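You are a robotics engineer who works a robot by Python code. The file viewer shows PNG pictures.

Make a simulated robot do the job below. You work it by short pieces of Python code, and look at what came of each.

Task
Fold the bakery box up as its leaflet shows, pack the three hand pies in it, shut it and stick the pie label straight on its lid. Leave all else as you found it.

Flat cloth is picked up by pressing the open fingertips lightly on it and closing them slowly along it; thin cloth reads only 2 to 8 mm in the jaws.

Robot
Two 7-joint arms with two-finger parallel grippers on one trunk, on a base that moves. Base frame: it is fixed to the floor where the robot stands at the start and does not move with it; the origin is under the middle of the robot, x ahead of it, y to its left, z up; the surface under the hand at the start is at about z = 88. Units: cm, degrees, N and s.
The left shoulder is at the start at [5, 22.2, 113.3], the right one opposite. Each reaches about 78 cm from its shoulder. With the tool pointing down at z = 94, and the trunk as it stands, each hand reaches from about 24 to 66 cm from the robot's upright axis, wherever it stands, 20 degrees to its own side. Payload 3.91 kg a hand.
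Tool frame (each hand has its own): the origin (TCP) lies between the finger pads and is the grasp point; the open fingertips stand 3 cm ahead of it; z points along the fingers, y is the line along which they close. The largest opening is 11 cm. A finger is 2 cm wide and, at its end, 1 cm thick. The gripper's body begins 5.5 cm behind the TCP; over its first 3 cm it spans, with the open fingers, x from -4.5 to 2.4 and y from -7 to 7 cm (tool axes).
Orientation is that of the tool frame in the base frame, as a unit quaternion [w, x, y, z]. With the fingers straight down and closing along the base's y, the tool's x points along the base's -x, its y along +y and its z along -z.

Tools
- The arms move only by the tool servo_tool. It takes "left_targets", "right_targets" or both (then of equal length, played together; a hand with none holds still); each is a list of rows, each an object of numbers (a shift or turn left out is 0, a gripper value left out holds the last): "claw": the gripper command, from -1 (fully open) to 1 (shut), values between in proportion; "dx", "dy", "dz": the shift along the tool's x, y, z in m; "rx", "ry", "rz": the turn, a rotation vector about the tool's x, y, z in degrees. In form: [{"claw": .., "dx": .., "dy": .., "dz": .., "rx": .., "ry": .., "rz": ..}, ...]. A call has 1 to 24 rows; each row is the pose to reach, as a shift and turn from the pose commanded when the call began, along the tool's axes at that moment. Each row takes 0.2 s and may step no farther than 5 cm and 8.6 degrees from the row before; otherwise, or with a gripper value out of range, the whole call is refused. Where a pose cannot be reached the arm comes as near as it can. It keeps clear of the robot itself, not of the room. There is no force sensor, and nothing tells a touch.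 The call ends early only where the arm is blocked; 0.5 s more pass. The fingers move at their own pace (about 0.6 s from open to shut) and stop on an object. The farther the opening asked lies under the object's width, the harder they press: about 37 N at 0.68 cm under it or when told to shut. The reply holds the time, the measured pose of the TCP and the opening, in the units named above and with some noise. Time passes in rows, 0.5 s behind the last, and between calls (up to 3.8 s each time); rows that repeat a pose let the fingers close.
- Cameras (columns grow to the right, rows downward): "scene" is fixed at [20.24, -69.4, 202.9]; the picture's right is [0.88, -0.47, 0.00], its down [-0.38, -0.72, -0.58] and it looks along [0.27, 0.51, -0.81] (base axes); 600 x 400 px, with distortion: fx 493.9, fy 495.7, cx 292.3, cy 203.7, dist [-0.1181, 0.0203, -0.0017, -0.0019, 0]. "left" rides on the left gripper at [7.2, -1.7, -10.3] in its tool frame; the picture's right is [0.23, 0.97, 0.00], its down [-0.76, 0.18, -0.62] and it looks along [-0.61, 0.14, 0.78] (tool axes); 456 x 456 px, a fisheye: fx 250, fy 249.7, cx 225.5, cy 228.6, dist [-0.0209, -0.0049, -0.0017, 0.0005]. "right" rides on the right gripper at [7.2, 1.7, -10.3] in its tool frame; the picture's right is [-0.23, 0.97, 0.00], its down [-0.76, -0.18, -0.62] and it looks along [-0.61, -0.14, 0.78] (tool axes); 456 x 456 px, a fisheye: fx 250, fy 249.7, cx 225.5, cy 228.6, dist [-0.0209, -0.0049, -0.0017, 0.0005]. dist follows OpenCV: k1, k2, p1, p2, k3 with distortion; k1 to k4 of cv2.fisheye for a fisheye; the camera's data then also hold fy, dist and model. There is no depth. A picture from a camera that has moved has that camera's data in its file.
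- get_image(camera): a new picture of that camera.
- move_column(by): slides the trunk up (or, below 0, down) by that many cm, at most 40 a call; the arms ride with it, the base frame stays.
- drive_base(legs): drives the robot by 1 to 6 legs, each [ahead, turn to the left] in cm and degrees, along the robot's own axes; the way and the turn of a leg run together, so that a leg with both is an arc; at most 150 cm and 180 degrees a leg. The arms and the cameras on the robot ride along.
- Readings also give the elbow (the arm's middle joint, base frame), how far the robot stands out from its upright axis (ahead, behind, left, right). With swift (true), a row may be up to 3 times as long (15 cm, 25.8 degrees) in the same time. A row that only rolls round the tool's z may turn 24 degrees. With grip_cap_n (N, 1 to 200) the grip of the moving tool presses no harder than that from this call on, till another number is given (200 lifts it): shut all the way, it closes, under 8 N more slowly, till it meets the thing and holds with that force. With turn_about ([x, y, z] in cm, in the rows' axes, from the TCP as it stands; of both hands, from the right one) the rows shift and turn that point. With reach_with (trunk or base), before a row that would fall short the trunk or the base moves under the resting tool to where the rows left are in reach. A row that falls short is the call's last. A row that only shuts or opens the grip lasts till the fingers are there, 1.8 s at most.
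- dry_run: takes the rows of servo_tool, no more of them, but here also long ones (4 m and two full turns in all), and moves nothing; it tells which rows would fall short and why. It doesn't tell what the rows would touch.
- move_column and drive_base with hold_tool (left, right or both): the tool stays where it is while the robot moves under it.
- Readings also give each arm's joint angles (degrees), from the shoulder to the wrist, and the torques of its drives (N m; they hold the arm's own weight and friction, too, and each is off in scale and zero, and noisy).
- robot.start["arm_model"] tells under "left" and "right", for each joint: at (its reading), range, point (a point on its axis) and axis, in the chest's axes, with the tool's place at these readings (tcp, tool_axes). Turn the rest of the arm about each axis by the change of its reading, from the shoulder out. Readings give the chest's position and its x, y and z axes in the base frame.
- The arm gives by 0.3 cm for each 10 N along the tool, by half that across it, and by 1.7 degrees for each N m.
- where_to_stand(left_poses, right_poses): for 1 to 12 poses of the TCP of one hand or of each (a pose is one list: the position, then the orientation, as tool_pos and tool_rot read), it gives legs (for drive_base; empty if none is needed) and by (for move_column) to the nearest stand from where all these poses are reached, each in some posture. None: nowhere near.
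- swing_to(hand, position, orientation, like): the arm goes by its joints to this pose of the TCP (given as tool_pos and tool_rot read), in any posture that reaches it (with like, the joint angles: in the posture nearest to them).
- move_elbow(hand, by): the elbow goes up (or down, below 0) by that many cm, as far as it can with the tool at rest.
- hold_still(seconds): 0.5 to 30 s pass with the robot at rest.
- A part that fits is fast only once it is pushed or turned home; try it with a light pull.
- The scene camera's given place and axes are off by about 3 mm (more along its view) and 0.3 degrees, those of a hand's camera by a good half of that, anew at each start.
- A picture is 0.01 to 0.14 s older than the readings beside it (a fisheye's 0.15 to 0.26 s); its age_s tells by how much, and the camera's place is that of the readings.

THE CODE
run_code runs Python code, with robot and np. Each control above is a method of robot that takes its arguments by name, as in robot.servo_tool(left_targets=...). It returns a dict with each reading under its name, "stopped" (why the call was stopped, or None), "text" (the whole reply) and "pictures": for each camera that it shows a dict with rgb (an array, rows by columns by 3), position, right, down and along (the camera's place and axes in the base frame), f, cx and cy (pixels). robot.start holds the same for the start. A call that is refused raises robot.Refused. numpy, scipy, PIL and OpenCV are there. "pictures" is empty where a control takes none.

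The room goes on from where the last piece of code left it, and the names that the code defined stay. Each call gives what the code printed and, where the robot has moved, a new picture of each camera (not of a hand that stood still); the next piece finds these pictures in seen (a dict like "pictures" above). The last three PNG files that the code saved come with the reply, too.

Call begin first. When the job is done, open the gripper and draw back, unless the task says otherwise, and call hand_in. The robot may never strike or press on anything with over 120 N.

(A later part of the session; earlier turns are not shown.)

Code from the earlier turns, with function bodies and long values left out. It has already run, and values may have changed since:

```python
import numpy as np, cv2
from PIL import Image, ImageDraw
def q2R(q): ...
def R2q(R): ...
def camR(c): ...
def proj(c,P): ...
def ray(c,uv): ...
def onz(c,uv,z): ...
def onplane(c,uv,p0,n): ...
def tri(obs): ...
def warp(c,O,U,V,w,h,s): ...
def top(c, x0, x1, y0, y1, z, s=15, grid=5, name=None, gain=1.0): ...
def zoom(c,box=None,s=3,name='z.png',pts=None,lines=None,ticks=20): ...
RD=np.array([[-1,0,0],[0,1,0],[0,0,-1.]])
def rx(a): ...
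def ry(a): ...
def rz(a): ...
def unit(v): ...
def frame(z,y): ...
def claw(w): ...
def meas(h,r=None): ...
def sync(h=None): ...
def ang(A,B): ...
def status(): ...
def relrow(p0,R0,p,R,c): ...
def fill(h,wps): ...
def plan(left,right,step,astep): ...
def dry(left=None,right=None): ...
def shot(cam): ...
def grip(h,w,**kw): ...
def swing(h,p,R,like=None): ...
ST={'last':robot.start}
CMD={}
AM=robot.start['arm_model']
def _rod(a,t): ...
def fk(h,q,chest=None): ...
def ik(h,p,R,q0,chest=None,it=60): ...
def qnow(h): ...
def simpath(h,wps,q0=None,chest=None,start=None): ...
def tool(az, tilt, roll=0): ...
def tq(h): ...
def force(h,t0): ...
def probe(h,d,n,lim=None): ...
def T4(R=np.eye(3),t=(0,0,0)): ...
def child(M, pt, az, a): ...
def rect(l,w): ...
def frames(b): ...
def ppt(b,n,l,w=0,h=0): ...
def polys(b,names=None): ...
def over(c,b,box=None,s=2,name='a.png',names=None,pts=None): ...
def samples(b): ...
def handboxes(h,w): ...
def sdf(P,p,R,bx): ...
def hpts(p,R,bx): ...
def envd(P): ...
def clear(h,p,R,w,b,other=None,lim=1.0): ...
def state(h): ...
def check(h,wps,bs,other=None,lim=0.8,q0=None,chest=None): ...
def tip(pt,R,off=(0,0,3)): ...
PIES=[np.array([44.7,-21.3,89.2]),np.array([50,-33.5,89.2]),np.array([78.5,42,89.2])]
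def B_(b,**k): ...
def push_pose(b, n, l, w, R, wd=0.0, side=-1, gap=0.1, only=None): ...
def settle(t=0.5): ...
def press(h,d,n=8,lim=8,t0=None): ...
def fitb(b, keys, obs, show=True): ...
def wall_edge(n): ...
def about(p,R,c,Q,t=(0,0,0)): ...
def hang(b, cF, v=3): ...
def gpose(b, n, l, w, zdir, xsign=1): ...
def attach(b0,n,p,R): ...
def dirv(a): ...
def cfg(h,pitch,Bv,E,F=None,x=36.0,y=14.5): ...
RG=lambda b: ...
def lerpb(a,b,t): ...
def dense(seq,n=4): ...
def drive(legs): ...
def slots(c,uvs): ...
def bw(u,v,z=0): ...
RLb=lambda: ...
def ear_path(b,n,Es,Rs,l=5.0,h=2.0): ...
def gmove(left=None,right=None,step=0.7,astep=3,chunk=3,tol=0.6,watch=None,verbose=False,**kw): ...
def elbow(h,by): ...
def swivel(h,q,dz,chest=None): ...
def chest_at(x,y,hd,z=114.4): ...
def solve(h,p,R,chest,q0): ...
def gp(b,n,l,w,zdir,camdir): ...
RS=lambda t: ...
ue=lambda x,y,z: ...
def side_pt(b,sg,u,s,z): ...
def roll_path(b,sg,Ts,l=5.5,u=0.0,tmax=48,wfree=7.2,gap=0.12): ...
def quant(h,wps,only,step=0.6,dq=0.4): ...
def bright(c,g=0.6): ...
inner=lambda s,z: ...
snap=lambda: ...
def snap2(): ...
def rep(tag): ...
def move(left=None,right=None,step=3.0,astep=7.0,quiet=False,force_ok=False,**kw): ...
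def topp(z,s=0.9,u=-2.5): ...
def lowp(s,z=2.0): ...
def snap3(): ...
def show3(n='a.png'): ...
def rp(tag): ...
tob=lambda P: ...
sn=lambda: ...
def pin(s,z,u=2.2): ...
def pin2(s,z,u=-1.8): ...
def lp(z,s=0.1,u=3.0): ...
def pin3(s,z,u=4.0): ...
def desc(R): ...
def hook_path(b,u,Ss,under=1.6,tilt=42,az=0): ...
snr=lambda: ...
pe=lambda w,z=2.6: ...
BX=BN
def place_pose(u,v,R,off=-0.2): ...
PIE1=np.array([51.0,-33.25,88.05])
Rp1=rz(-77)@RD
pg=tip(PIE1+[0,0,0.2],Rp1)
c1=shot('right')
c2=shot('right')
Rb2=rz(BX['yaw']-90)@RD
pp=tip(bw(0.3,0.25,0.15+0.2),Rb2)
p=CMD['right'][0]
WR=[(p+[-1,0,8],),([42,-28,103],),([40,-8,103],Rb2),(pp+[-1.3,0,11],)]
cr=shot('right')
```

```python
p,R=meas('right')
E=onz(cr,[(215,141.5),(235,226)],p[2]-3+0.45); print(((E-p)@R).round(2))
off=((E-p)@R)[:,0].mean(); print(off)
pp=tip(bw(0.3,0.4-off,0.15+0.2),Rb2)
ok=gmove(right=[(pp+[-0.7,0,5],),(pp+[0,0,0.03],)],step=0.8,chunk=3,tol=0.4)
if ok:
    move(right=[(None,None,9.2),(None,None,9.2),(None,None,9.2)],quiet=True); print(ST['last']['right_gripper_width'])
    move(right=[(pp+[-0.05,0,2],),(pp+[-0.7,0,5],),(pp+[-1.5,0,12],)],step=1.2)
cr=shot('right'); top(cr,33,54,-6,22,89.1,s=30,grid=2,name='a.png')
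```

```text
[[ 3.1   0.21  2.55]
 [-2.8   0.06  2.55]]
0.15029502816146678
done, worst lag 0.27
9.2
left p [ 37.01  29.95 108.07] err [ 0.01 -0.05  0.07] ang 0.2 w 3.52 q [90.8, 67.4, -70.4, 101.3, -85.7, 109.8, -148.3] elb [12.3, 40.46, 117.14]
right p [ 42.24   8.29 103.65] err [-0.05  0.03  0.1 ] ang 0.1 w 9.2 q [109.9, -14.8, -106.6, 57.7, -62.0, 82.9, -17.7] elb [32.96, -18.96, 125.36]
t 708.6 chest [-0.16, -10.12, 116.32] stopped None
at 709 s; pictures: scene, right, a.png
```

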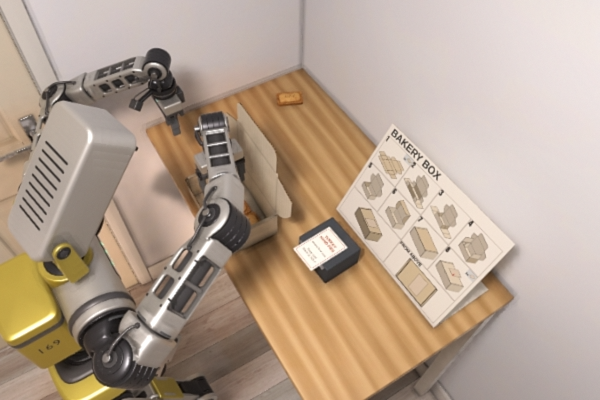

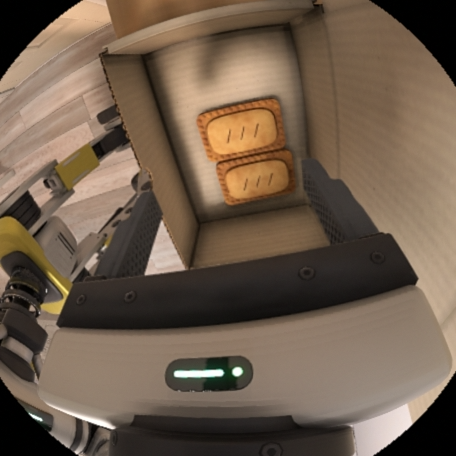

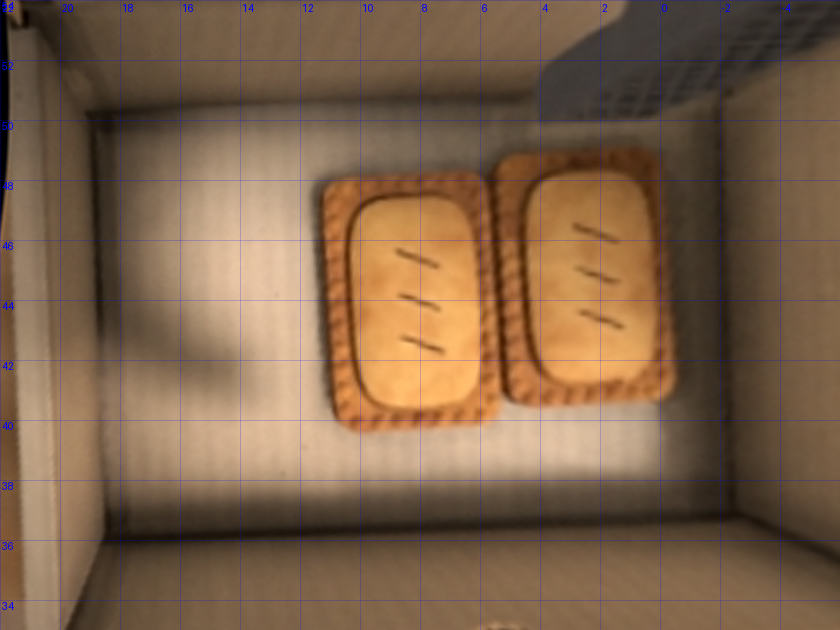

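```python
PIES[1]=bw(0.4,0.3,1.2)
move(right=[([38,0,107],rz(-70)@RD,6),([33,-22,108],rz(-35)@RD,4)],step=2.5)
cs=shot('scene'); top(cs,68,90,30,54,88.8,s=28,grid=2,name='a.png')
print(robot.where_to_stand(left_poses=[[78.5,42,91.3]+R2q(rz(-28)@RD),[78.5,42,98]+R2q(rz(-28)@RD)])['text'])
print(AM['left']['range'])
for bx_,by_,hd in ((0,-10,6.8),(3,0,-20),(5,3,-25),(8,5,-25),(8,5,-35)):
    ch=chest_at(bx_,by_,hd,114)
    for nm,R in (('w0',rz(-28)@RD),('w25',rz(-28)@ry(-25)@RD),('l0',rz(62)@RD),('l25',rz(62)@ry(-25)@RD),('w40',rz(-28)@ry(-40)@RD)):
        q,e,el=solve('left',tip([78.5,42,88.5],R),R,ch,qnow('left')); print(bx_,by_,hd,nm,'e %.1f'%e,q.round(),el.round())
```

```text
left p [ 37.    29.96 108.05] err [ 0.   -0.04  0.05] ang 0.2 w 3.52 q [90.5, 67.6, -70.5, 101.5, -85.8, 109.5, -148.3] elb [12.13, 40.76, 117.2]
right p [ 32.94 -21.97 108.  ] err [-0.06  0.03  0.  ] ang 0.4 w 4.63 q [119.9, 49.1, -98.8, 128.4, -66.4, 89.3, -60.8] elb [28.16, -50.33, 126.68]
t 711.8 chest [-0.05, -10.1, 116.49] stopped None
legs: [[0.0, 45.0], [31.82, 0.0], [0.0, -75.0]]
by: -20.0
[[-66.0, 170.0], [-23.0, 147.0], [-147.0, 147.0], [2.0, 144.0], [-164.0, 164.0], [-115.0, 115.0], [-172.0, 172.0]]
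0 -10 6.8 w0 e 20.6 [  90.   26. -118.   35. -102.   43. -172.] [ 29.  26. 115.]
0 -10 6.8 w25 e 17.0 [  87.   31. -113.   37. -102.   28. -172.] [ 27.  29. 113.]
0 -10 6.8 l0 e 20.0 [  85.   15.  -80.    2. -103.   74. -139.] [ 29.  25. 111.]
0 -10 6.8 l25 e 15.7 [  81.   11.  -94.    2. -105.   58. -128.] [ 30.  24. 110.]
0 -10 6.8 w40 e 15.9 [  90.   32. -128.   36.  -88.   12. -172.] [ 26.  31. 111.]
3 0 -20 w0 e 12.5 [ 106.   59. -133.   53.  -89.   57. -172.] [ 39.  37. 115.]
3 0 -20 w25 e 9.4 [ 112.   67. -140.   63.  -89.   34. -172.] [ 36.  41. 115.]
3 0 -20 l0 e 7.3 [  86.   41.  -63.    5. -117.   83. -137.] [ 42.  32. 112.]
3 0 -20 l25 e 2.1 [  83.   35.  -80.    2. -117.   68. -126.] [ 43.  29. 111.]
3 0 -20 w40 e 8.6 [ 106.   75. -132.   67.  -95.   20. -172.] [ 34.  42. 117.]
5 3 -25 w0 e 10.3 [ 111.   66. -135.   59.  -89.   62. -172.] [ 42.  40. 116.]
5 3 -25 w25 e 7.6 [ 122.   76. -147.   71.  -91.   38. -172.] [ 38.  44. 117.]
5 3 -25 l0 e 4.0 [  85.   46.  -62.    5. -115.   85. -136.] [ 46.  33. 111.]
5 3 -25 l25 e 0.0 [  79.   55.  -79.   36. -119.   77. -109.] [ 45.  34. 111.]
5 3 -25 w40 e 6.6 [ 122.   83. -147.   75.  -96.   23. -172.] [ 36.  46. 115.]
8 5 -25 w0 e 8.4 [ 112.   69. -133.   65.  -89.   66. -172.] [ 44.  43. 116.]
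8 5 -25 w25 e 6.1 [ 126.   80. -147.   78.  -93.   43. -172.] [ 40.  47. 116.]
8 5 -25 l0 e 1.1 [  85.   45.  -71.    3. -106.   87. -135.] [ 49.  35. 112.]
8 5 -25 l25 e 0.0 [  77.   64.  -80.   56. -119.   81.  -98.] [ 46.  40. 111.]
8 5 -25 w40 e 6.2 [ -26.  103.   -7.   79.  -87.   17. -172.] [ 36.  49. 114.]
8 5 -35 w0 e 8.2 [ 131.   83. -147.   70.  -95.   71. -172.] [ 45.  42. 116.]
8 5 -35 w25 e 6.4 [  33.  101.  -58.   83.  -93.   38. -172.] [ 41.  45. 120.]
8 5 -35 l0 e 0.0 [  79.   69.  -78.   26.  -93.   87. -127.] [ 50.  36. 112.]
8 5 -35 l25 e 0.0 [  74.   82.  -83.   66. -114.   78.  -95.] [ 46.  41. 113.]
8 5 -35 w40 e 5.6 [  30.  106.  -69.   87.  -89.   11. -172.] [ 38.  47. 119.]
at 712 s; pictures: scene, right, a.png
```

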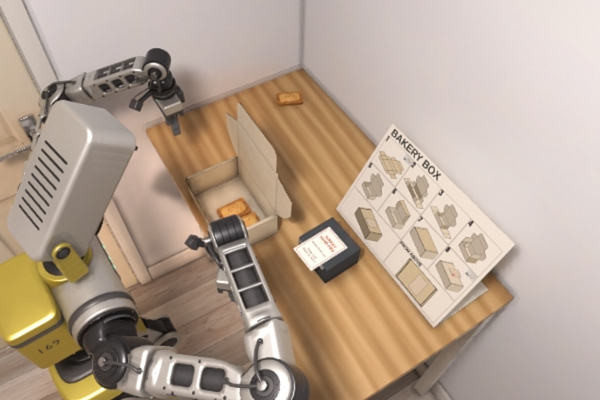

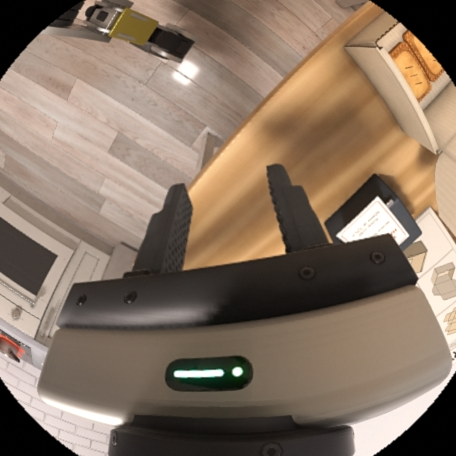

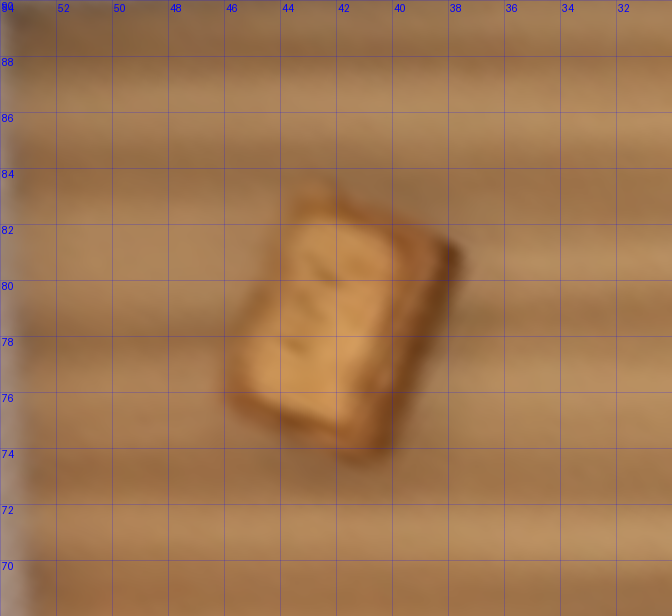

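```python
Rk=tool(-130,50)
WL=[([33,27,108],tool(-130,20),3.5),([28,20,106],Rk,3.5)]
check('left',WL,BX,lim=3)
WL2=[([30,5,110],tool(-160,40),3.5)]
```

```text
0 [ 33.  27. 108.]  [ 89  69 -71  99 -67 112 -99] el [ 11  41 117] {}
1 [ 28.  20. 106.]  [ 79  71 -74 103 -42 106 -95] el [ 10  41 115] {}
at 712 s; pictures: none, as the robot has not moved
```

```python
Rk=tool(-130,62)
WL=[([33,27,108],tool(-130,20),3.5),([26,20,108],Rk,9)]
check('left',WL,BX,lim=3)
move(left=WL)
k1=shot('left'); zoom(k1,None,2,'a.png')
move(left=[([18,24,108],tool(-120,62),9)])
k2=shot('left'); zoom(k2,None,2,'b.png')
```

```text
0 [ 33.  27. 108.]  [ 89  69 -71  99 -67 112 -99] el [ 11  41 117] {}
1 [ 26.  20. 108.]  [ 78  73 -74 102 -31 109 -95] el [  9  41 115] {}
left p [ 25.95  20.18 108.02] err [-0.05  0.18  0.02] ang 0.1 w 9.01 q [75.3, 72.7, -71.4, 101.6, -31.1, 109.1, -94.2] elb [9.05, 41.48, 114.2]
right p [ 32.99 -21.94 108.  ] err [-0.01  0.06  0.  ] ang 0.3 w 4.0 q [119.8, 49.1, -98.8, 128.3, -66.4, 89.3, -60.8] elb [28.16, -50.33, 126.68]
t 715.0 chest [-0.06, -10.11, 116.49] stopped None
left p [ 17.94  24.06 107.88] err [-0.06  0.06 -0.12] ang 0.2 w 9.01 q [70.8, 96.2, -71.4, 113.4, -28.1, 106.2, -100.7] elb [-2.17, 41.98, 117.54]
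right p [ 33.04 -22.   108.1 ] err [0.04 0.   0.1 ] ang 0.3 w 4.0 q [119.8, 49.1, -98.8, 128.3, -66.4, 89.3, -60.8] elb [28.16, -50.33, 126.68]
t 716.1 chest [-0.04, -10.11, 116.49] stopped None
at 716 s; pictures: scene, right, left, a.png, b.png
```

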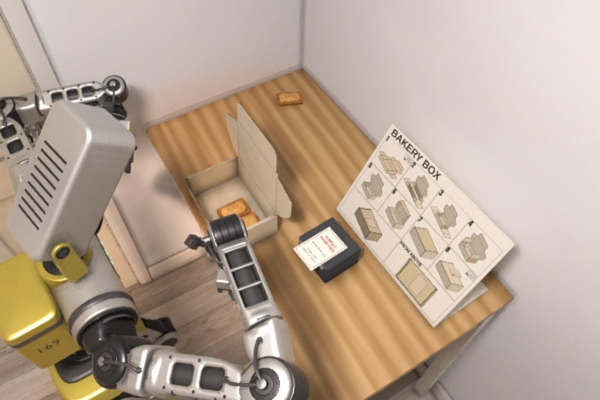

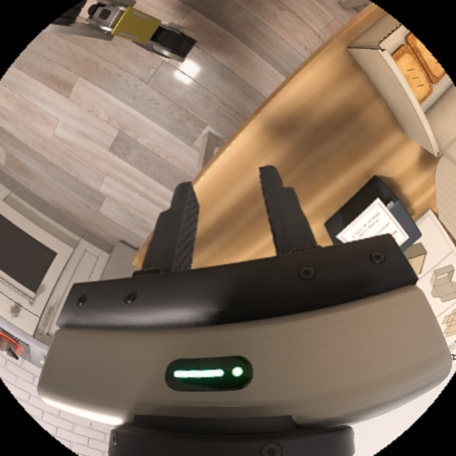

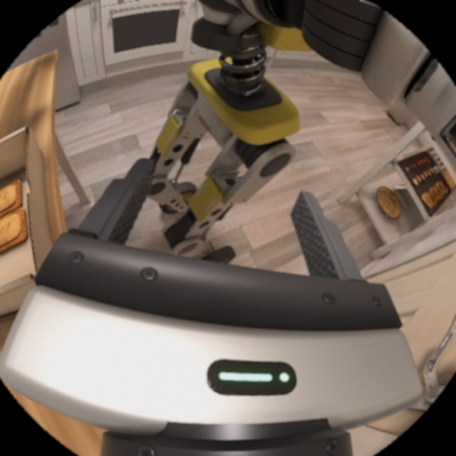

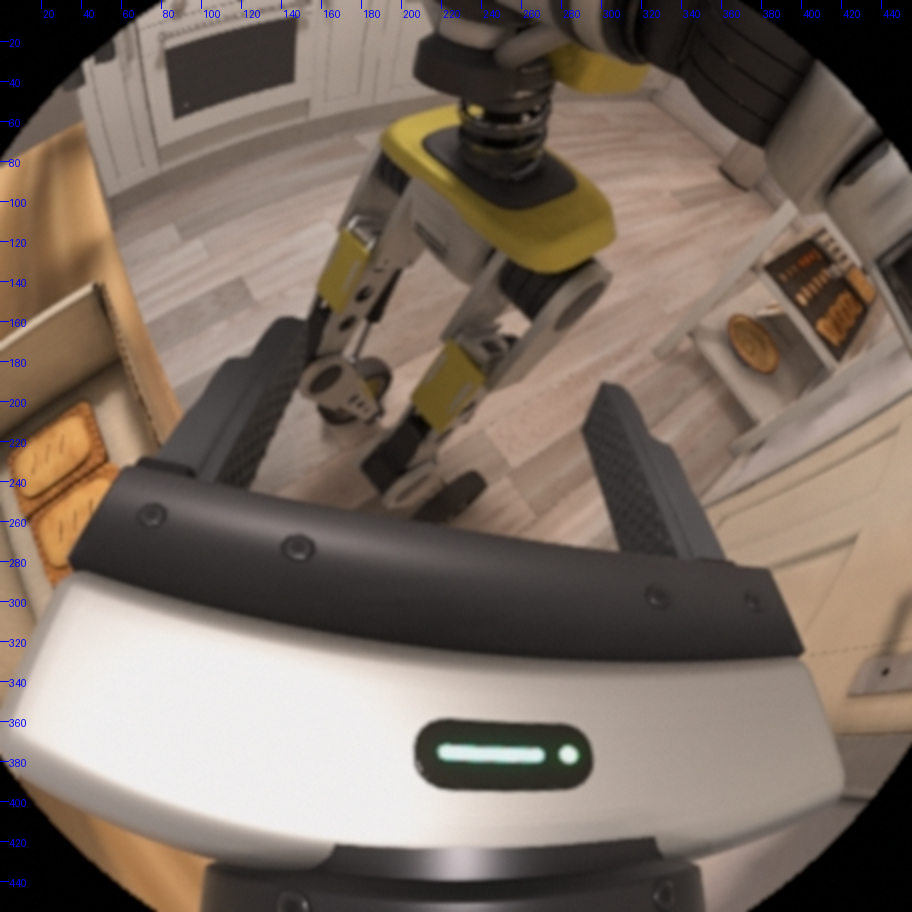

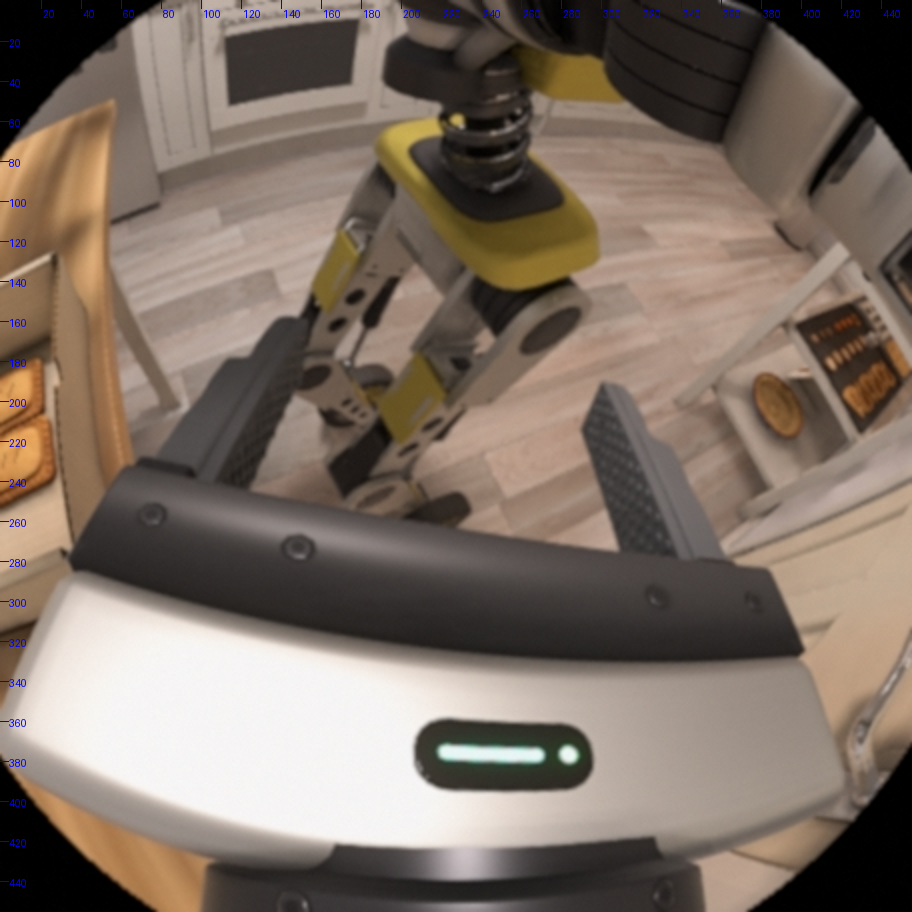

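```python
c0=np.array([-0.3,-10.4,0]); 
for nm,a,b in (('hipFL',(270,135),(255,143)),('hipFR',(190,72),(187,75)),('waist',(206,35),(191,37)),('knee',(180,233),(163,235)),('hipRL',(306,115),(299,122))):
    p,e=tri([(k1,a),(k2,b)]); print(nm,((p-c0)@rz(6.8)).round(1),np.round(e,1))
Rl2=rz(68)@RD
for bx_,by_,hd in ((12,2,-15),(14,0,-10),(14,0,-20),(12,4,-25),(16,0,-10),(15,-3,-15)):
    ch=chest_at(bx_,by_,hd,114.5)
    for z in (88.3,98):
        q,e,el=solve('left',tip([78.4,41.7,z],Rl2),Rl2,ch,[85,60,-80,60,-90,90,-120]); print(bx_,by_,hd,z,'e %.1f'%e,q.round(),el.round())
```

```text
hipFL [-2.2 12.3 83.4] [1.3 1.3]
hipFR [  2.6 -10.9  86.6] [2.1 2.1]
waist [  7.4  -2.2 101.3] [2. 2.]
knee [17.9 10.7 51.7] [2.5 2.5]
hipRL [-11.6  13.4  87.8] [0.7 0.8]
12 2 -15 88.3 e 0.5 [  84.   41.  -82.   13.  -95.   86. -125.] [ 51.  31. 112.]
12 2 -15 98 e 0.8 [  95.   41.  -82.   15. -100.   96. -124.] [ 51.  30. 118.]
14 0 -10 88.3 e 0.8 [  84.   38.  -83.   16.  -95.   86. -124.] [ 51.  30. 113.]
14 0 -10 98 e 0.8 [  95.   39.  -83.   17.  -99.   96. -124.] [ 51.  30. 118.]
14 0 -20 88.3 e 0.0 [  81.   61.  -82.   36.  -92.   86. -117.] [ 50.  37. 112.]
14 0 -20 98 e 0.0 [  94.   60.  -82.   35.  -98.   99. -118.] [ 50.  37. 116.]
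12 4 -25 88.3 e 0.0 [  80.   66.  -82.   41.  -92.   86. -111.] [ 50.  40. 112.]
12 4 -25 98 e 0.0 [  94.   65.  -81.   41.  -98.   99. -112.] [ 50.  40. 116.]
16 0 -10 88.3 e 0.0 [  83.   46.  -83.   30.  -94.   87. -118.] [ 50.  37. 112.]
16 0 -10 98 e 0.0 [  94.   45.  -83.   29.  -97.   98. -119.] [ 50.  36. 116.]
15 -3 -15 88.3 e 0.0 [  83.   49.  -83.   20.  -93.   86. -127.] [ 51.  32. 112.]
15 -3 -15 98 e 0.0 [  96.   48.  -83.   18.  -99.   97. -128.] [ 51.  32. 117.]
at 716 s; pictures: none, as the robot has not moved
```

```python
src='''
def armclear(h,q,ch,b,w=4.0,r=5.5):
    p,R,pts,axs=fk(h,q,ch); seg=np.concatenate([np.linspace(pts[1],pts[3],10),np.linspace(pts[3],pts[5],10)])
    S=np.concatenate(list(samples(b).values())); out={}
    out['box']=np.min(np.linalg.norm(seg[:,None]-S[None,::3],axis=2))-r
    for n,d in envd(seg).items(): out[n]=d.min()-r
    for k,d in clear(h,p,R,w,b,None,9).items():
        n=k.split(':')[1]; n=n if n in out else 'box'; out['h_'+n]=min(out.get('h_'+n,9),d)
    return {k:round(float(d),1) for k,d in out.items()}
def basepath(legs,start=None):
    x,y,hd=start if start is not None else ST['last']['robot x, y, heading']; out=[(x,y,hd)]
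    for a,t in legs:
        n=int(max(abs(a)/3,abs(t)/6))+1
        for i in range(n):
            hd+=t/n/2; x+=a/n*np.cos(np.radians(hd)); y+=a/n*np.sin(np.radians(hd)); hd+=t/n/2; out.append((x,y,hd))
    return out
def drivecheck(legs,qs,b,z=116.4,start=None):
    P=basepath(legs,start)
    for h,q in qs.items():
        mn={}
        for x,y,hd in P:
            for k,d in armclear(h,q,chest_at(x,y,hd,z),b).items(): mn[k]=min(mn.get(k,99),d)
        print(h,{k:d for k,d in mn.items() if d<9})
    print('end',np.round(P[-1],1))
'''
open('extra6.py','w').write(src); exec(src)
legs=[[0,36],[19.5,0],[0,-65]]
ch0=chest_at(-0.05,-10.1,6.8,116.4)
def rel(x,y,z): return np.array([-0.05,-10.1,0])+rz(6.8)@[x,y,z]
Rt=rz(6.8+90)@RD
for pr_ in ((24,34,118),(22,30,122),(18,32,120)):
    q,e,el=solve('left',rel(*pr_),Rt,ch0,[30,30,0,110,-90,100,-60]); print(pr_,e,q.round(),el.round())
    drivecheck(legs,{'left':q},BX)
for pr_ in ((6,-44,110),(12,-42,112)):
    q,e,el=solve('right',rel(*pr_),rz(-90)@RD,ch0,qnow('right')); print(pr_,e,q.round(),el.round())
    drivecheck(legs,{'right':q},BX)
```

```text
(24, 34, 118) 1.8822297100659207 [ 170.   80. -128.  126.  -54.  115.  -40.] [  1.  42. 123.]
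left {'wall': -7.2, 'h_wall': 2.9, 'h_box': 3.1}
end [ 14.    2.8 -22.2]
(22, 30, 122) 1.1117358248875433 [ 170.   72. -119.  125.  -42.  115.  -32.] [  2.  41. 127.]
left {'wall': -6.1, 'h_wall': 7.2, 'h_box': 3.4}
end [ 14.    2.8 -22.2]
(18, 32, 120) 3.868037921356632 [ 170.   79. -115.  134.  -40.  115.  -26.] [  1.  42. 123.]
left {'wall': -7.0, 'h_box': 5.9}
end [ 14.    2.8 -22.2]
(6, -44, 110) 0.3775050899804484 [ 93. 147. -57. 137. -65. 115. -89.] [-14. -52. 116.]
right {}
end [ 14.    2.8 -22.2]
(12, -42, 112) 0.0001740190313251232 [ 89. 131. -51. 136. -60. 115. -71.] [ -8. -57. 118.]
right {'h_box': 8.3}
end [ 14.    2.8 -22.2]
at 716 s; pictures: none, as the robot has not moved
```

```python
Rl2=rz(68)@RD
stages=[((47,33,106),[[8,28]]),((51,35,108),[[10.5,0]]),((58,37,106),[[0,-24]]),((67,39,104),[[0,-29]])]
qr,e,el=solve('right',rel(12,-42,112),rz(-90)@RD,ch0,qnow('right'))
st=tuple(ST['last']['robot x, y, heading']); q=qnow('left')
for pt,lg in stages:
    P_=basepath(lg,st); mn={}; em=0; ey=0
    for x,y,hd in P_:
        ch=chest_at(x,y,hd,116.4); q,e,el=solve('left',np.array(pt,float),Rl2,ch,q); em=max(em,e); ey=max(ey,el[1])
        for k,d in armclear('left',q,ch,BX,w=9).items(): mn[k]=min(mn.get(k,99),d)
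    print(pt,np.round(P_[-1],1),'e %.1f'%em,'elbow y %.0f'%ey,q.round(),{k:d for k,d in mn.items() if d<9})
    drivecheck(lg,{'right':qr},BX,start=st); st=P_[-1]
for z in (98,88.3):
    q,e,el=solve('left',tip([78.4,41.7,z],Rl2),Rl2,ch,q); print(e,q.round(),el.round(),armclear('left',q,ch,BX,w=10))
```

```text
(47, 33, 106) [ 7.1 -7.6 34.8] e 0.0 elbow y 36 [  92.   15.  -74.   59.  -97.  105. -104.] {'h_box': 4.2}
right {}
end [ 7.1 -7.6 34.8]
(51, 35, 108) [15.7 -1.6 34.8] e 0.0 elbow y 43 [ 91.  22. -71.  79. -93. 109. -90.] {'wall': 4.5, 'h_box': 5.3}
right {}
end [15.7 -1.6 34.8]
(58, 37, 106) [15.7 -1.6 10.8] e 0.0 elbow y 46 [ 87.  51. -69.  87. -93. 108. -88.] {'wall': 1.7, 'h_box': 7.9}
right {}
end [15.7 -1.6 10.8]
(67, 39, 104) [ 15.7  -1.6 -18.2] e 0.0 elbow y 45 [ 82.  88. -69.  87. -91. 103. -95.] {'wall': 3.2}
right {}
end [ 15.7  -1.6 -18.2]
0.005475246014492309 [  86.   62.  -71.   40. -104.   99. -117.] [ 50.  37. 116.] {'box': 6.7, 'table': 22.4, 'wall': 8.3, 'disp': 35.7, 'leaf': 40.0, 'pie0': 25.7, 'pie1': 23.2, 'pie2': 23.2, 'h_pie2': 7.6, 'h_wall': 8.3}
0.017056090030065096 [  73.   61.  -71.   39.  -98.   86. -117.] [ 50.  37. 112.] {'box': 5.0, 'table': 16.7, 'wall': 8.3, 'disp': 35.7, 'leaf': 39.5, 'pie0': 25.3, 'pie1': 22.4, 'pie2': 14.4, 'h_table': 0.2, 'h_pie2': -0.2, 'h_wall': 8.2}
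at 716 s; pictures: none, as the robot has not moved
```

```python
def shoulder(x,y,hd): return np.array([x,y,115.3])+rz(hd)@[5,22.2,0]
def line(s): return np.array([44+s,32.5+s*0.22,104.])
LG=[[[8,28]],[[5.3,0]],[[5.3,0]],[[0,-13]],[[0,-13]],[[0,-13]],[[0,-14]]]
st=tuple(ST['last']['robot x, y, heading']); q=qnow('left'); stages=[]
for lg in LG:
    P_=basepath(lg,st); s=0
    while max(np.linalg.norm(line(s+.5)+[0,0,19]-shoulder(*p_)) for p_ in P_)<55.5: s+=.5
    pt=line(s); mn={}; em=0; ey=0
    for x,y,hd in P_:
        ch=chest_at(x,y,hd,116.4); q,e,el=solve('left',pt,Rl2,ch,q); em=max(em,e); ey=max(ey,el[1])
        for k,d in armclear('left',q,ch,BX,w=6).items(): mn[k]=min(mn.get(k,99),d)
    print(pt.round(1),np.round(P_[-1],1),'e %.1f'%em,'elbow y %.0f'%ey,q.round(),{k:d for k,d in mn.items() if d<9}); st=P_[-1]; stages.append((pt,lg))
WL=[([30,28,110],tool(-120,20),6),([40,32,108],Rl2),(stages[0][0],)]
check('left',WL,BX,lim=5)
WR=[(rel(22,-34,112),rz(-70)@RD,3),(rel(14,-42,112),rz(-90)@RD)]
check('right',WR,BX,lim=5)
```

```text
[ 49.5  33.7 104. ] [ 7.1 -7.6 34.8] e 0.0 elbow y 35 [  91.   10.  -76.   47.  -99.  102. -110.] {'h_box': 4.0}
[ 49.5  33.7 104. ] [11.4 -4.6 34.8] e 0.0 elbow y 39 [ 88.  19. -74.  71. -97. 104. -96.] {'wall': 8.3, 'h_box': 4.0}
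[ 54.5  34.8 104. ] [15.8 -1.6 34.8] e 0.0 elbow y 42 [ 88.  17. -74.  71. -97. 104. -94.] {'wall': 6.3, 'h_box': 4.5}
[ 59.5  35.9 104. ] [15.8 -1.6 21.8] e 0.0 elbow y 43 [ 88.  29. -73.  71. -97. 104. -93.] {'wall': 5.2, 'h_box': 6.7}
[ 64.5  37.  104. ] [15.8 -1.6  8.8] e 0.0 elbow y 43 [ 87.  43. -72.  70. -97. 105. -95.] {'wall': 4.9}
[ 69.5  38.1 104. ] [15.8 -1.6 -4.2] e 0.0 elbow y 43 [ 87.  57. -71.  68. -98. 104. -98.] {'wall': 5.7}
[ 74.   39.1 104. ] [ 15.8  -1.6 -18.2] e 0.0 elbow y 41 [  86.   74.  -71.   65.  -98.  104. -103.] {'wall': 7.3}
0 [ 30.  28. 110.]  [ 83  75 -60 104 -64 114 -89] el [  8  42 116] {}
1 [ 40.  32. 108.]  [ 86  63 -64  91 -91 112 -91] el [ 14  40 116] {}
2 [ 49.5  33.7 104. ]  [  86   46  -69   62 -101  105 -105] el [ 22  35 116] {'body:DL': 4.8, 'cam:L': 4.4, 'cam:T': 4.3, 'cam:DL': 4.0}
0 [ 25.8 -41.3 112. ]  [ 87  96 -48 137 -59 115 -55] el [ 10 -61 118] {}
1 [ 18.8 -50.1 112. ]  [ 89 126 -52 135 -61 115 -68] el [ -6 -58 118] {}
at 716 s; pictures: none, as the robot has not moved
```

```python
move(left=WL,right=WR,step=2.5,astep=6)
def hdrive(lg,h='left'):
    r=robot.drive_base(legs=lg,hold_tool=h); ST['last']=r; settle(0.5); r2=ST['last']
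    print(r['stopped'],r2['robot x, y, heading'],'tool',r2['left_tool_pos'],'elb',r2['left_elbow'],r2['left_joint angles']); sync()
    if r['stopped']: print(r['text'][:600]); raise RuntimeError('drive stopped')
for pt,lg in stages[:3]:
    if np.linalg.norm(CMD['left'][0]-pt)>1: move(left=[(pt,Rl2)],quiet=True)
    hdrive(lg)
```

```text
left p [ 49.38  33.67 104.09] err [-0.12 -0.04  0.09] ang 0.2 w 5.96 q [90.0, 46.9, -75.1, 62.1, -97.1, 103.2, -104.6] elb [21.41, 35.5, 116.51]
right p [ 18.8  -50.09 112.06] err [-0.02  0.06  0.06] ang 0.3 w 3.03 q [71.8, 136.0, -45.3, 134.5, -57.7, 101.8, -75.9] elb [-8.84, -55.35, 124.13]
t 722.2 chest [-0.06, -10.14, 116.3] stopped None
None [7.19, -7.06, 35.0] tool [49.57, 33.56, 104.03] elb [21.38, 33.22, 117.72] [92.2, 10.0, -77.6, 48.9, -97.0, 101.0, -108.2]
None [11.4, -4.49, 34.9] tool [49.5, 33.56, 104.07] elb [22.34, 39.45, 116.94] [90.0, 19.2, -76.2, 71.4, -94.6, 103.1, -95.0]
None [15.98, -1.53, 34.8] tool [54.33, 34.56, 104.05] elb [26.91, 41.89, 116.5] [90.0, 17.1, -76.6, 71.7, -94.4, 102.8, -92.6]
at 733 s; pictures: scene, right, left
```

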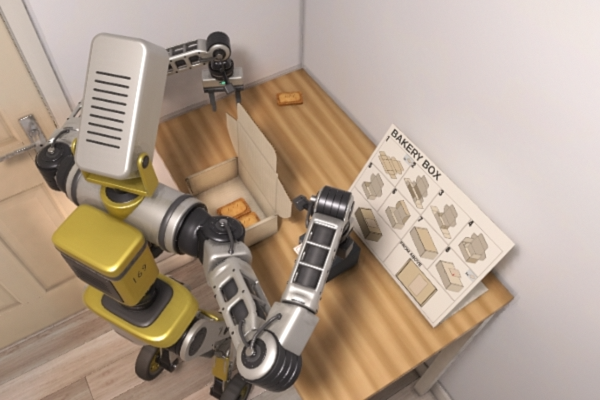

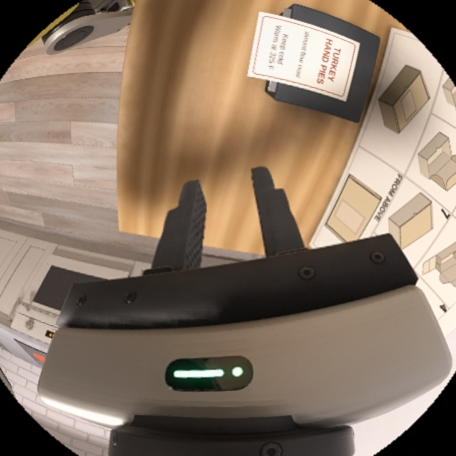

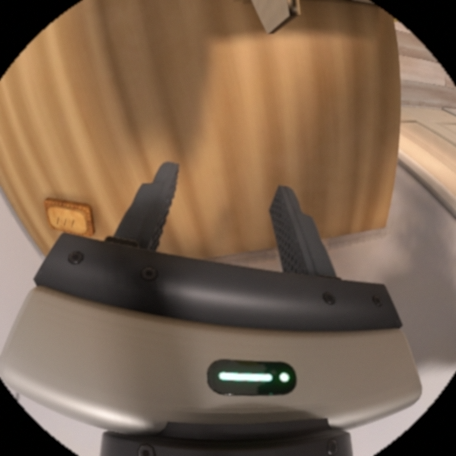

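```python
cLab=shot('right')
for pt,lg in stages[3:]:
    move(left=[(pt,Rl2)],quiet=True)
    hdrive(lg)
move(left=[([77.5,41,99],Rl2,10.6)])
cl=shot('left'); top(cl,68,88,32,52,88.8,s=32,grid=2,name='a.png')
```

```text
None [15.89, -1.05, 21.5] tool [59.78, 35.97, 104.04] elb [32.46, 43.13, 116.77] [90.1, 29.3, -76.6, 70.5, -94.7, 102.8, -93.3]
None [15.86, -1.39, 8.7] tool [64.5, 37.08, 103.86] elb [36.92, 44.06, 116.62] [89.6, 43.8, -75.9, 71.2, -94.9, 102.7, -94.2]
None [15.92, -1.32, -4.0] tool [69.41, 38.33, 104.04] elb [41.97, 43.4, 116.76] [89.4, 57.4, -75.2, 68.4, -95.6, 103.1, -97.7]
None [16.02, -1.2, -18.1] tool [74.11, 38.96, 103.9] elb [45.83, 41.82, 116.44] [88.5, 73.6, -74.0, 65.9, -96.3, 103.0, -102.6]
left p [77.61 40.93 99.02] err [ 0.11 -0.07  0.02] ang 0.3 w 10.55 q [84.5, 65.9, -75.6, 49.0, -98.0, 95.6, -111.3] elb [48.95, 39.16, 115.36]
right p [ 16.15 -45.53 111.91] err [-0.01 -0.01  0.  ] ang 0.0 w 3.03 q [72.3, 136.1, -45.8, 134.6, -57.6, 101.8, -76.0] elb [-11.21, -38.59, 123.45]
t 751.6 chest [15.89, -1.3, 116.12] stopped None
at 752 s; pictures: scene, right, left, a.png
```

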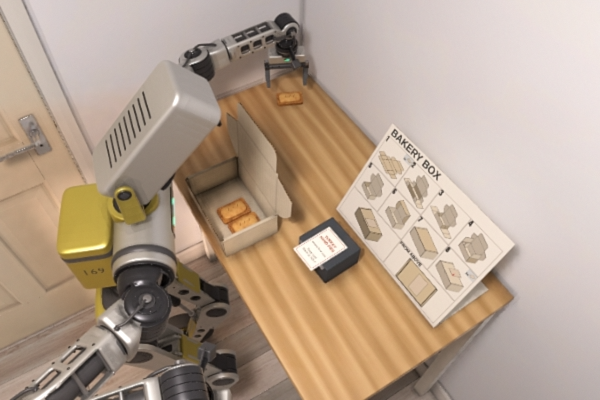

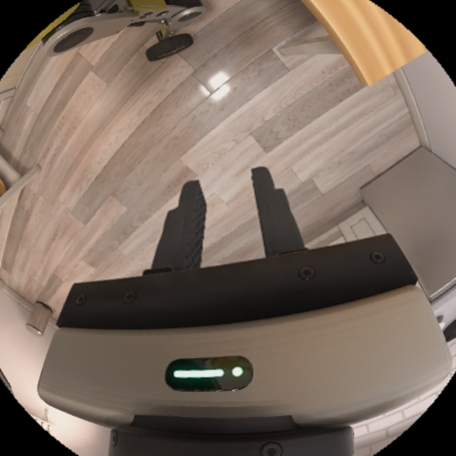

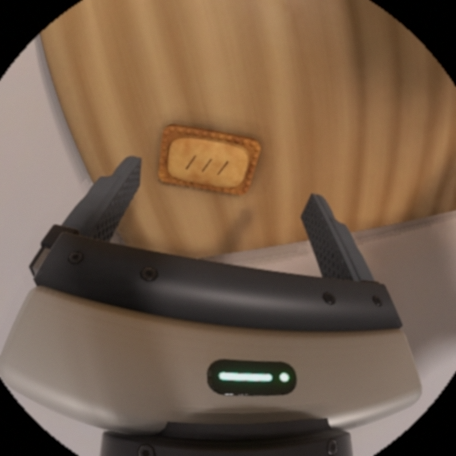

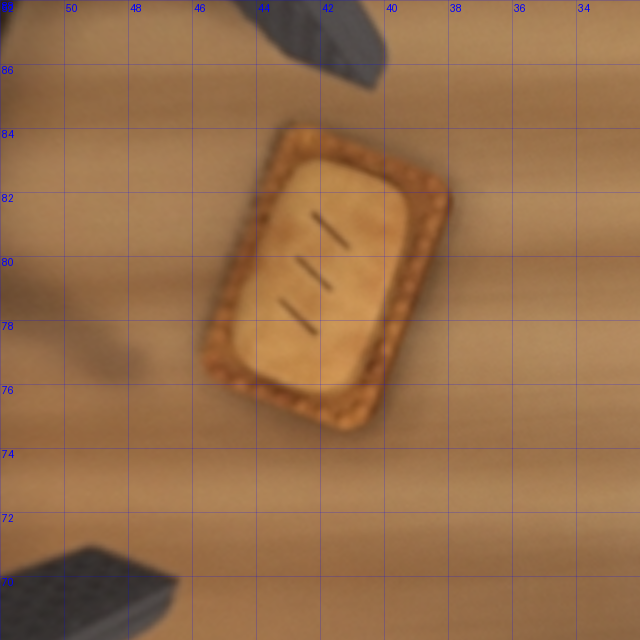

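```python
PIE2=np.array([79.35,41.8,88.05]); Rl2=rz(69.5)@RD
pg=tip(PIE2+[0,0,0.2],Rl2)
check('left',[(pg+[0,0,4],Rl2,10.6),(pg,)],BX,lim=3)
move(left=[(pg+[0,0,4],Rl2,10.6)],step=1.5)
cl=shot('left'); zoom(cl,(90,60,370,300),3,'b.png',lines=[[PIE2+[0,0,.75]+rz(-20.5)@[a,b,0] for a,b in ((-4.3,-2.8),(4.3,-2.8),(4.3,2.8),(-4.3,2.8),(-4.3,-2.8))]])
ok=gmove(left=[(pg,)],step=0.8,chunk=3,tol=0.35); print(meas('left')[0])
grip('left',0,grip_cap_n=5); settle(1.0); print(ST['last']['left_gripper_width'])
c1=shot('left')
move(left=[(pg+[0,0,3],)],step=0.7)
c2=shot('left')
Image.fromarray(np.hstack([np.array(zoom(c,(90,60,370,300),1.9,None)) for c in (c1,c2)])).save('a.png')
```

```text
0 [79.4 41.8 95.2]  [  82   60  -76   36  -98   91 -117] el [ 51  37 114] {'f+:pie2': 1.8, 'f-:pie2': 2.1}
1 [79.4 41.8 91.2]  [  77   58  -76   34  -96   86 -118] el [ 51  36 113] {'f+:table': 0.2, 'f+:pie2': -0.7, 'f-:table': 0.2, 'f-:pie2': 1.0}
left p [79.51 41.74 95.22] err [ 0.16 -0.06 -0.03] ang 0.3 w 10.55 q [81.7, 59.4, -76.0, 35.5, -98.0, 90.5, -117.1] elb [50.97, 36.3, 114.28]
right p [ 16.15 -45.52 111.91] err [-0.01  0.    0.  ] ang 0.0 w 3.03 q [72.3, 136.1, -45.8, 134.6, -57.6, 101.8, -76.0] elb [-11.21, -38.59, 123.45]
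t 752.6 chest [15.88, -1.29, 116.12] stopped None
done, worst lag 0.20
[79.34 41.63 91.22]
left width 8.59
8.59
left p [79.33 41.77 94.17] err [-0.02 -0.03 -0.08] ang 0.1 w 8.59 q [80.0, 59.7, -75.7, 35.9, -97.4, 89.2, -116.5] elb [50.9, 36.8, 114.07]
right p [ 16.16 -45.52 111.91] err [0. 0. 0.] ang 0.0 w 3.03 q [72.3, 136.1, -45.8, 134.6, -57.6, 101.8, -76.0] elb [-11.21, -38.59, 123.45]
t 758.7 chest [15.9, -1.29, 116.12] stopped None
at 759 s; pictures: scene, left, b.png, a.png
```

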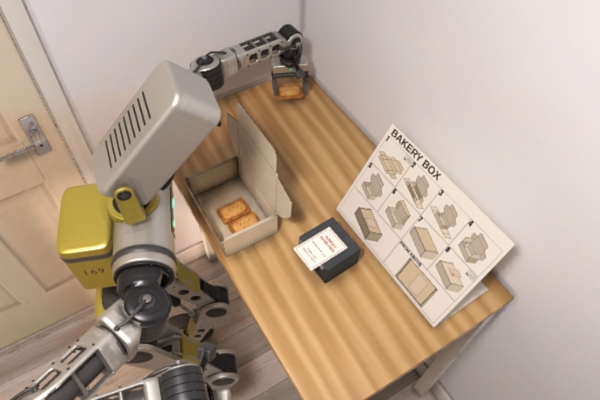

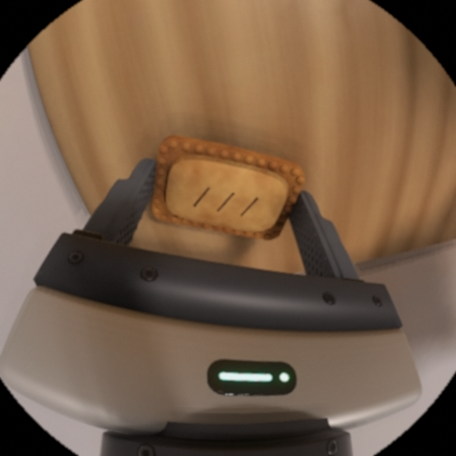

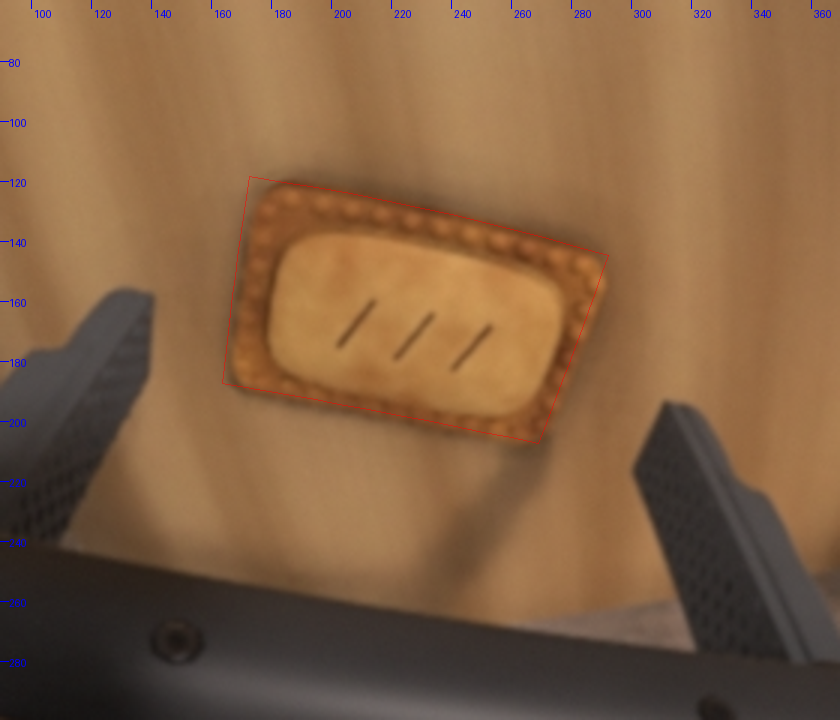

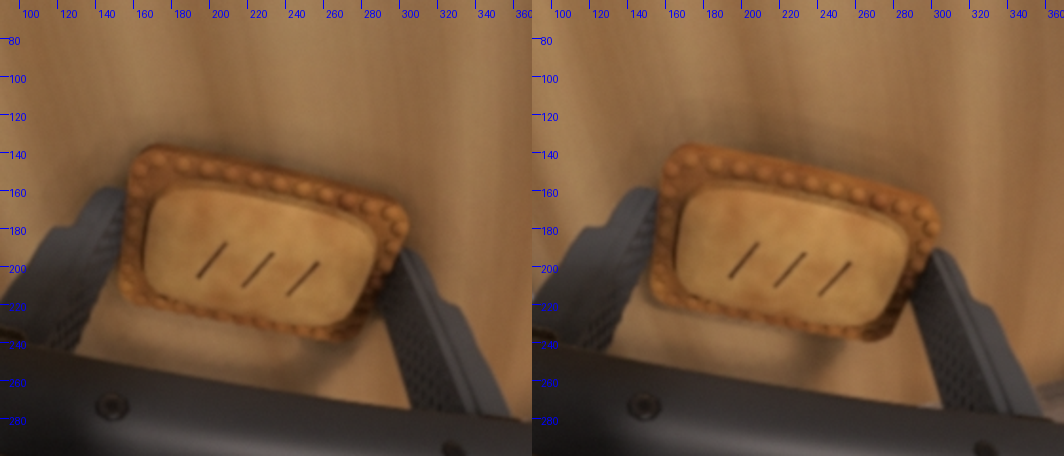

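```python
PIES[2]=np.array([0,0,0.])
move(left=[([78,41,99],)],step=1.5,quiet=True)
for pt,lg in stages[::-1]:
    if np.linalg.norm(CMD['left'][0]-pt)>1: move(left=[(pt,Rl2)],step=1.5,quiet=True)
    hdrive([[-lg[0][0],-lg[0][1]]])
status()
```

```text
None [16.07, -1.34, -4.1] tool [73.75, 39.09, 103.84] elb [45.4, 39.31, 116.93] [90.5, 47.0, -73.8, 48.6, -100.8, 102.5, -105.6]
None [16.15, -0.75, 9.0] tool [69.57, 38.21, 104.14] elb [41.34, 39.48, 117.14] [90.9, 31.6, -74.5, 47.7, -100.3, 102.2, -104.2]
Traceback (most recent call last):
  File "code163", line 4, in <module>
    if np.linalg.norm(CMD['left'][0]-pt)>1: move(left=[(pt,Rl2)],step=1.5,quiet=True)
                                            ~~~~^^^^^^^^^^^^^^^^^^^^^^^^^^^^^^^^^^^^^
RuntimeError: elbow would reach y=43.6, wrist 37.6
at 769 s; pictures: scene, right, left
```

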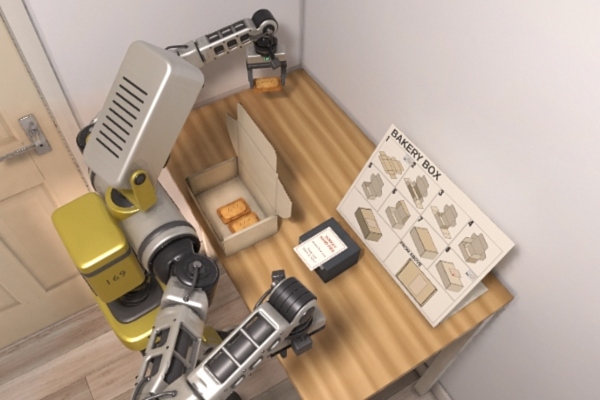

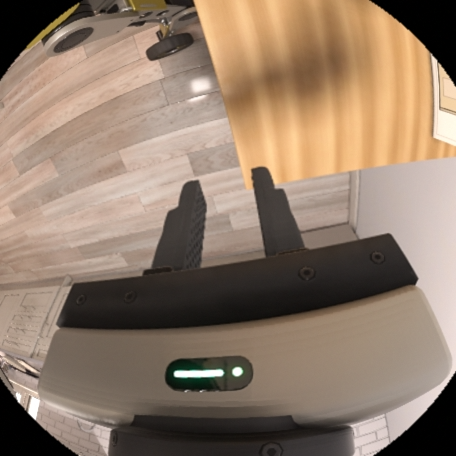

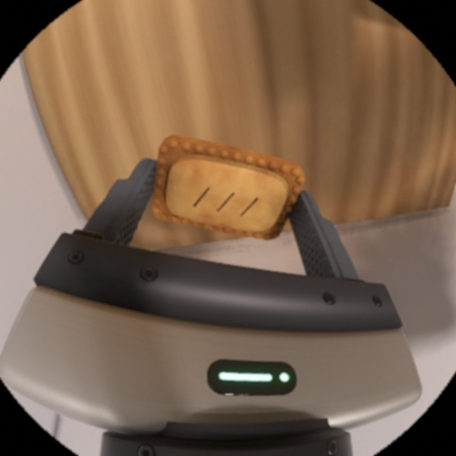

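```python
EMAX=44.2
for pt,lg in stages[::-1][2:]:
    pt=pt+[0.3,-0.4,0]
    if np.linalg.norm(CMD['left'][0]-pt)>1: move(left=[(pt,Rl2)],step=1.5,quiet=True)
    hdrive([[-lg[0][0],-lg[0][1]]])
EMAX=43.5
status()
```

```text
None [16.12, -1.57, 21.9] tool [64.84, 36.7, 103.82] elb [36.66, 38.64, 117.65] [91.2, 17.1, -75.6, 47.3, -99.3, 101.6, -102.9]
None [15.88, -1.29, 35.2] tool [59.92, 35.6, 103.9] elb [31.68, 37.1, 117.8] [92.1, 3.9, -76.6, 46.0, -97.9, 101.2, -103.8]
None [11.53, -4.11, 35.1] tool [54.97, 34.42, 104.24] elb [26.3, 34.85, 117.85] [92.2, 6.5, -76.9, 47.3, -97.8, 101.1, -105.0]
None [7.15, -6.92, 35.2] tool [49.75, 33.35, 103.96] elb [21.15, 33.01, 117.72] [92.0, 9.2, -77.2, 48.3, -97.6, 101.0, -106.8]
None [-0.32, -10.4, 7.5] tool [49.42, 33.66, 103.95] elb [21.01, 35.17, 116.75] [90.3, 46.0, -75.7, 61.4, -97.0, 102.7, -102.8]
left p [ 49.42  33.66 103.95] err [0. 0. 0.] ang 0.0 w 8.59 q [90.3, 46.0, -75.7, 61.4, -97.0, 102.7, -102.8] elb [21.01, 35.17, 116.75]
right p [ 19.13 -49.99 111.95] err [0. 0. 0.] ang 0.0 w 3.03 q [71.7, 135.6, -45.2, 134.7, -57.8, 102.2, -75.5] elb [-8.02, -55.57, 124.15]
t 791.5 chest [-0.16, -10.34, 116.24] stopped None
at 792 s; pictures: scene, right, left
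```

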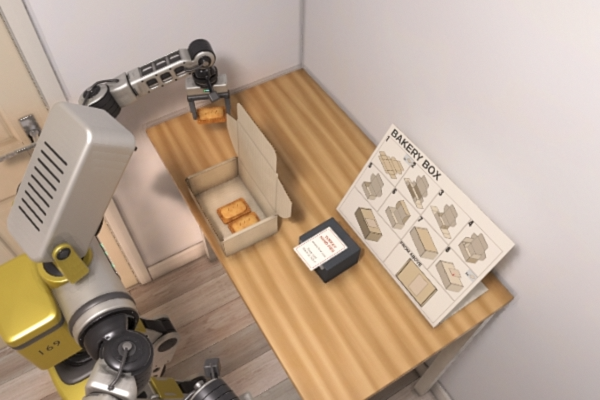

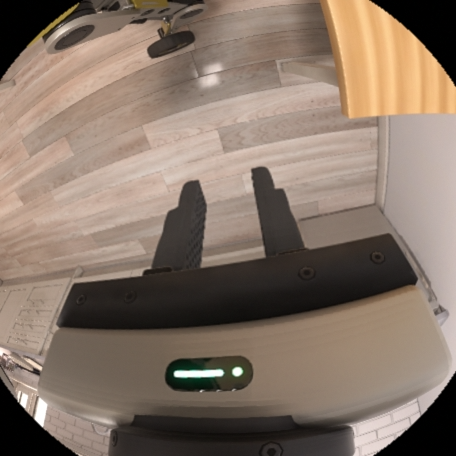

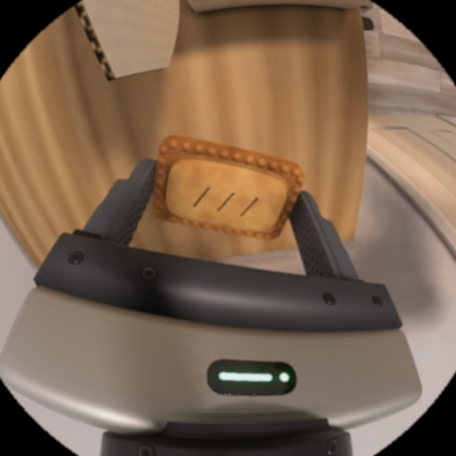

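```python
Rb3=rz(BX['yaw']+90)@RD
pp=tip(bw(0.3,6.5,0.15+0.2),Rb3)
WL=[([41,32,104],),([40.5,24,103.5],Rb3),(pp+[-1.5,0,11],)]
check('left',WL+[(pp+[-0.8,0,5],),(pp,None,9.2)],B_(BX,L=3),lim=2.0)
move(left=WL,step=1.8,astep=4)
cl=shot('left'); over(cl,BX,None,2,'a.png',names=['floor','SL','IL','F','B','IR','SR','L'])
```

```text
0 [ 41.  32. 104.]  [ 87  62 -73  90 -92 104 -90] el [ 14  40 116] {}
1 [ 40.5  24.  103.5]  [ 86  57 -73 100 -90 104 -53] el [ 16  38 116] {}
2 [ 42.   14.5 102.6]  [ 86  44 -75 101 -91 103 -39] el [ 22  34 115] {}
3 [42.7 14.5 96.6]  [ 80  44 -78 100 -96  96 -40] el [ 22  34 113] {}
4 [43.5 14.5 91.6]  [  75   42  -81   96 -101   90  -42] el [ 22  34 111] {'f+:floor': 0.3, 'f+:table': 0.5, 'f+:pie1': 1.7, 'f-:floor': 0.3, 'f-:B': 1.3, 'f-:table': 0.5, 'f-:L': 1.3, 'body:B': 1.6, 'body:L': 0.9, 'body:DL': 2.0}
left p [ 42.06  14.62 102.67] err [0.04 0.11 0.12] ang 0.2 w 8.59 q [85.3, 43.4, -73.6, 100.4, -90.9, 103.6, -38.5] elb [22.03, 34.14, 115.02]
right p [ 19.13 -49.98 111.95] err [0.   0.01 0.  ] ang 0.0 w 3.03 q [71.7, 135.6, -45.2, 134.7, -57.8, 102.2, -75.5] elb [-8.02, -55.57, 124.15]
t 795.4 chest [-0.16, -10.33, 116.24] stopped None
at 795 s; pictures: scene, left, a.png
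```

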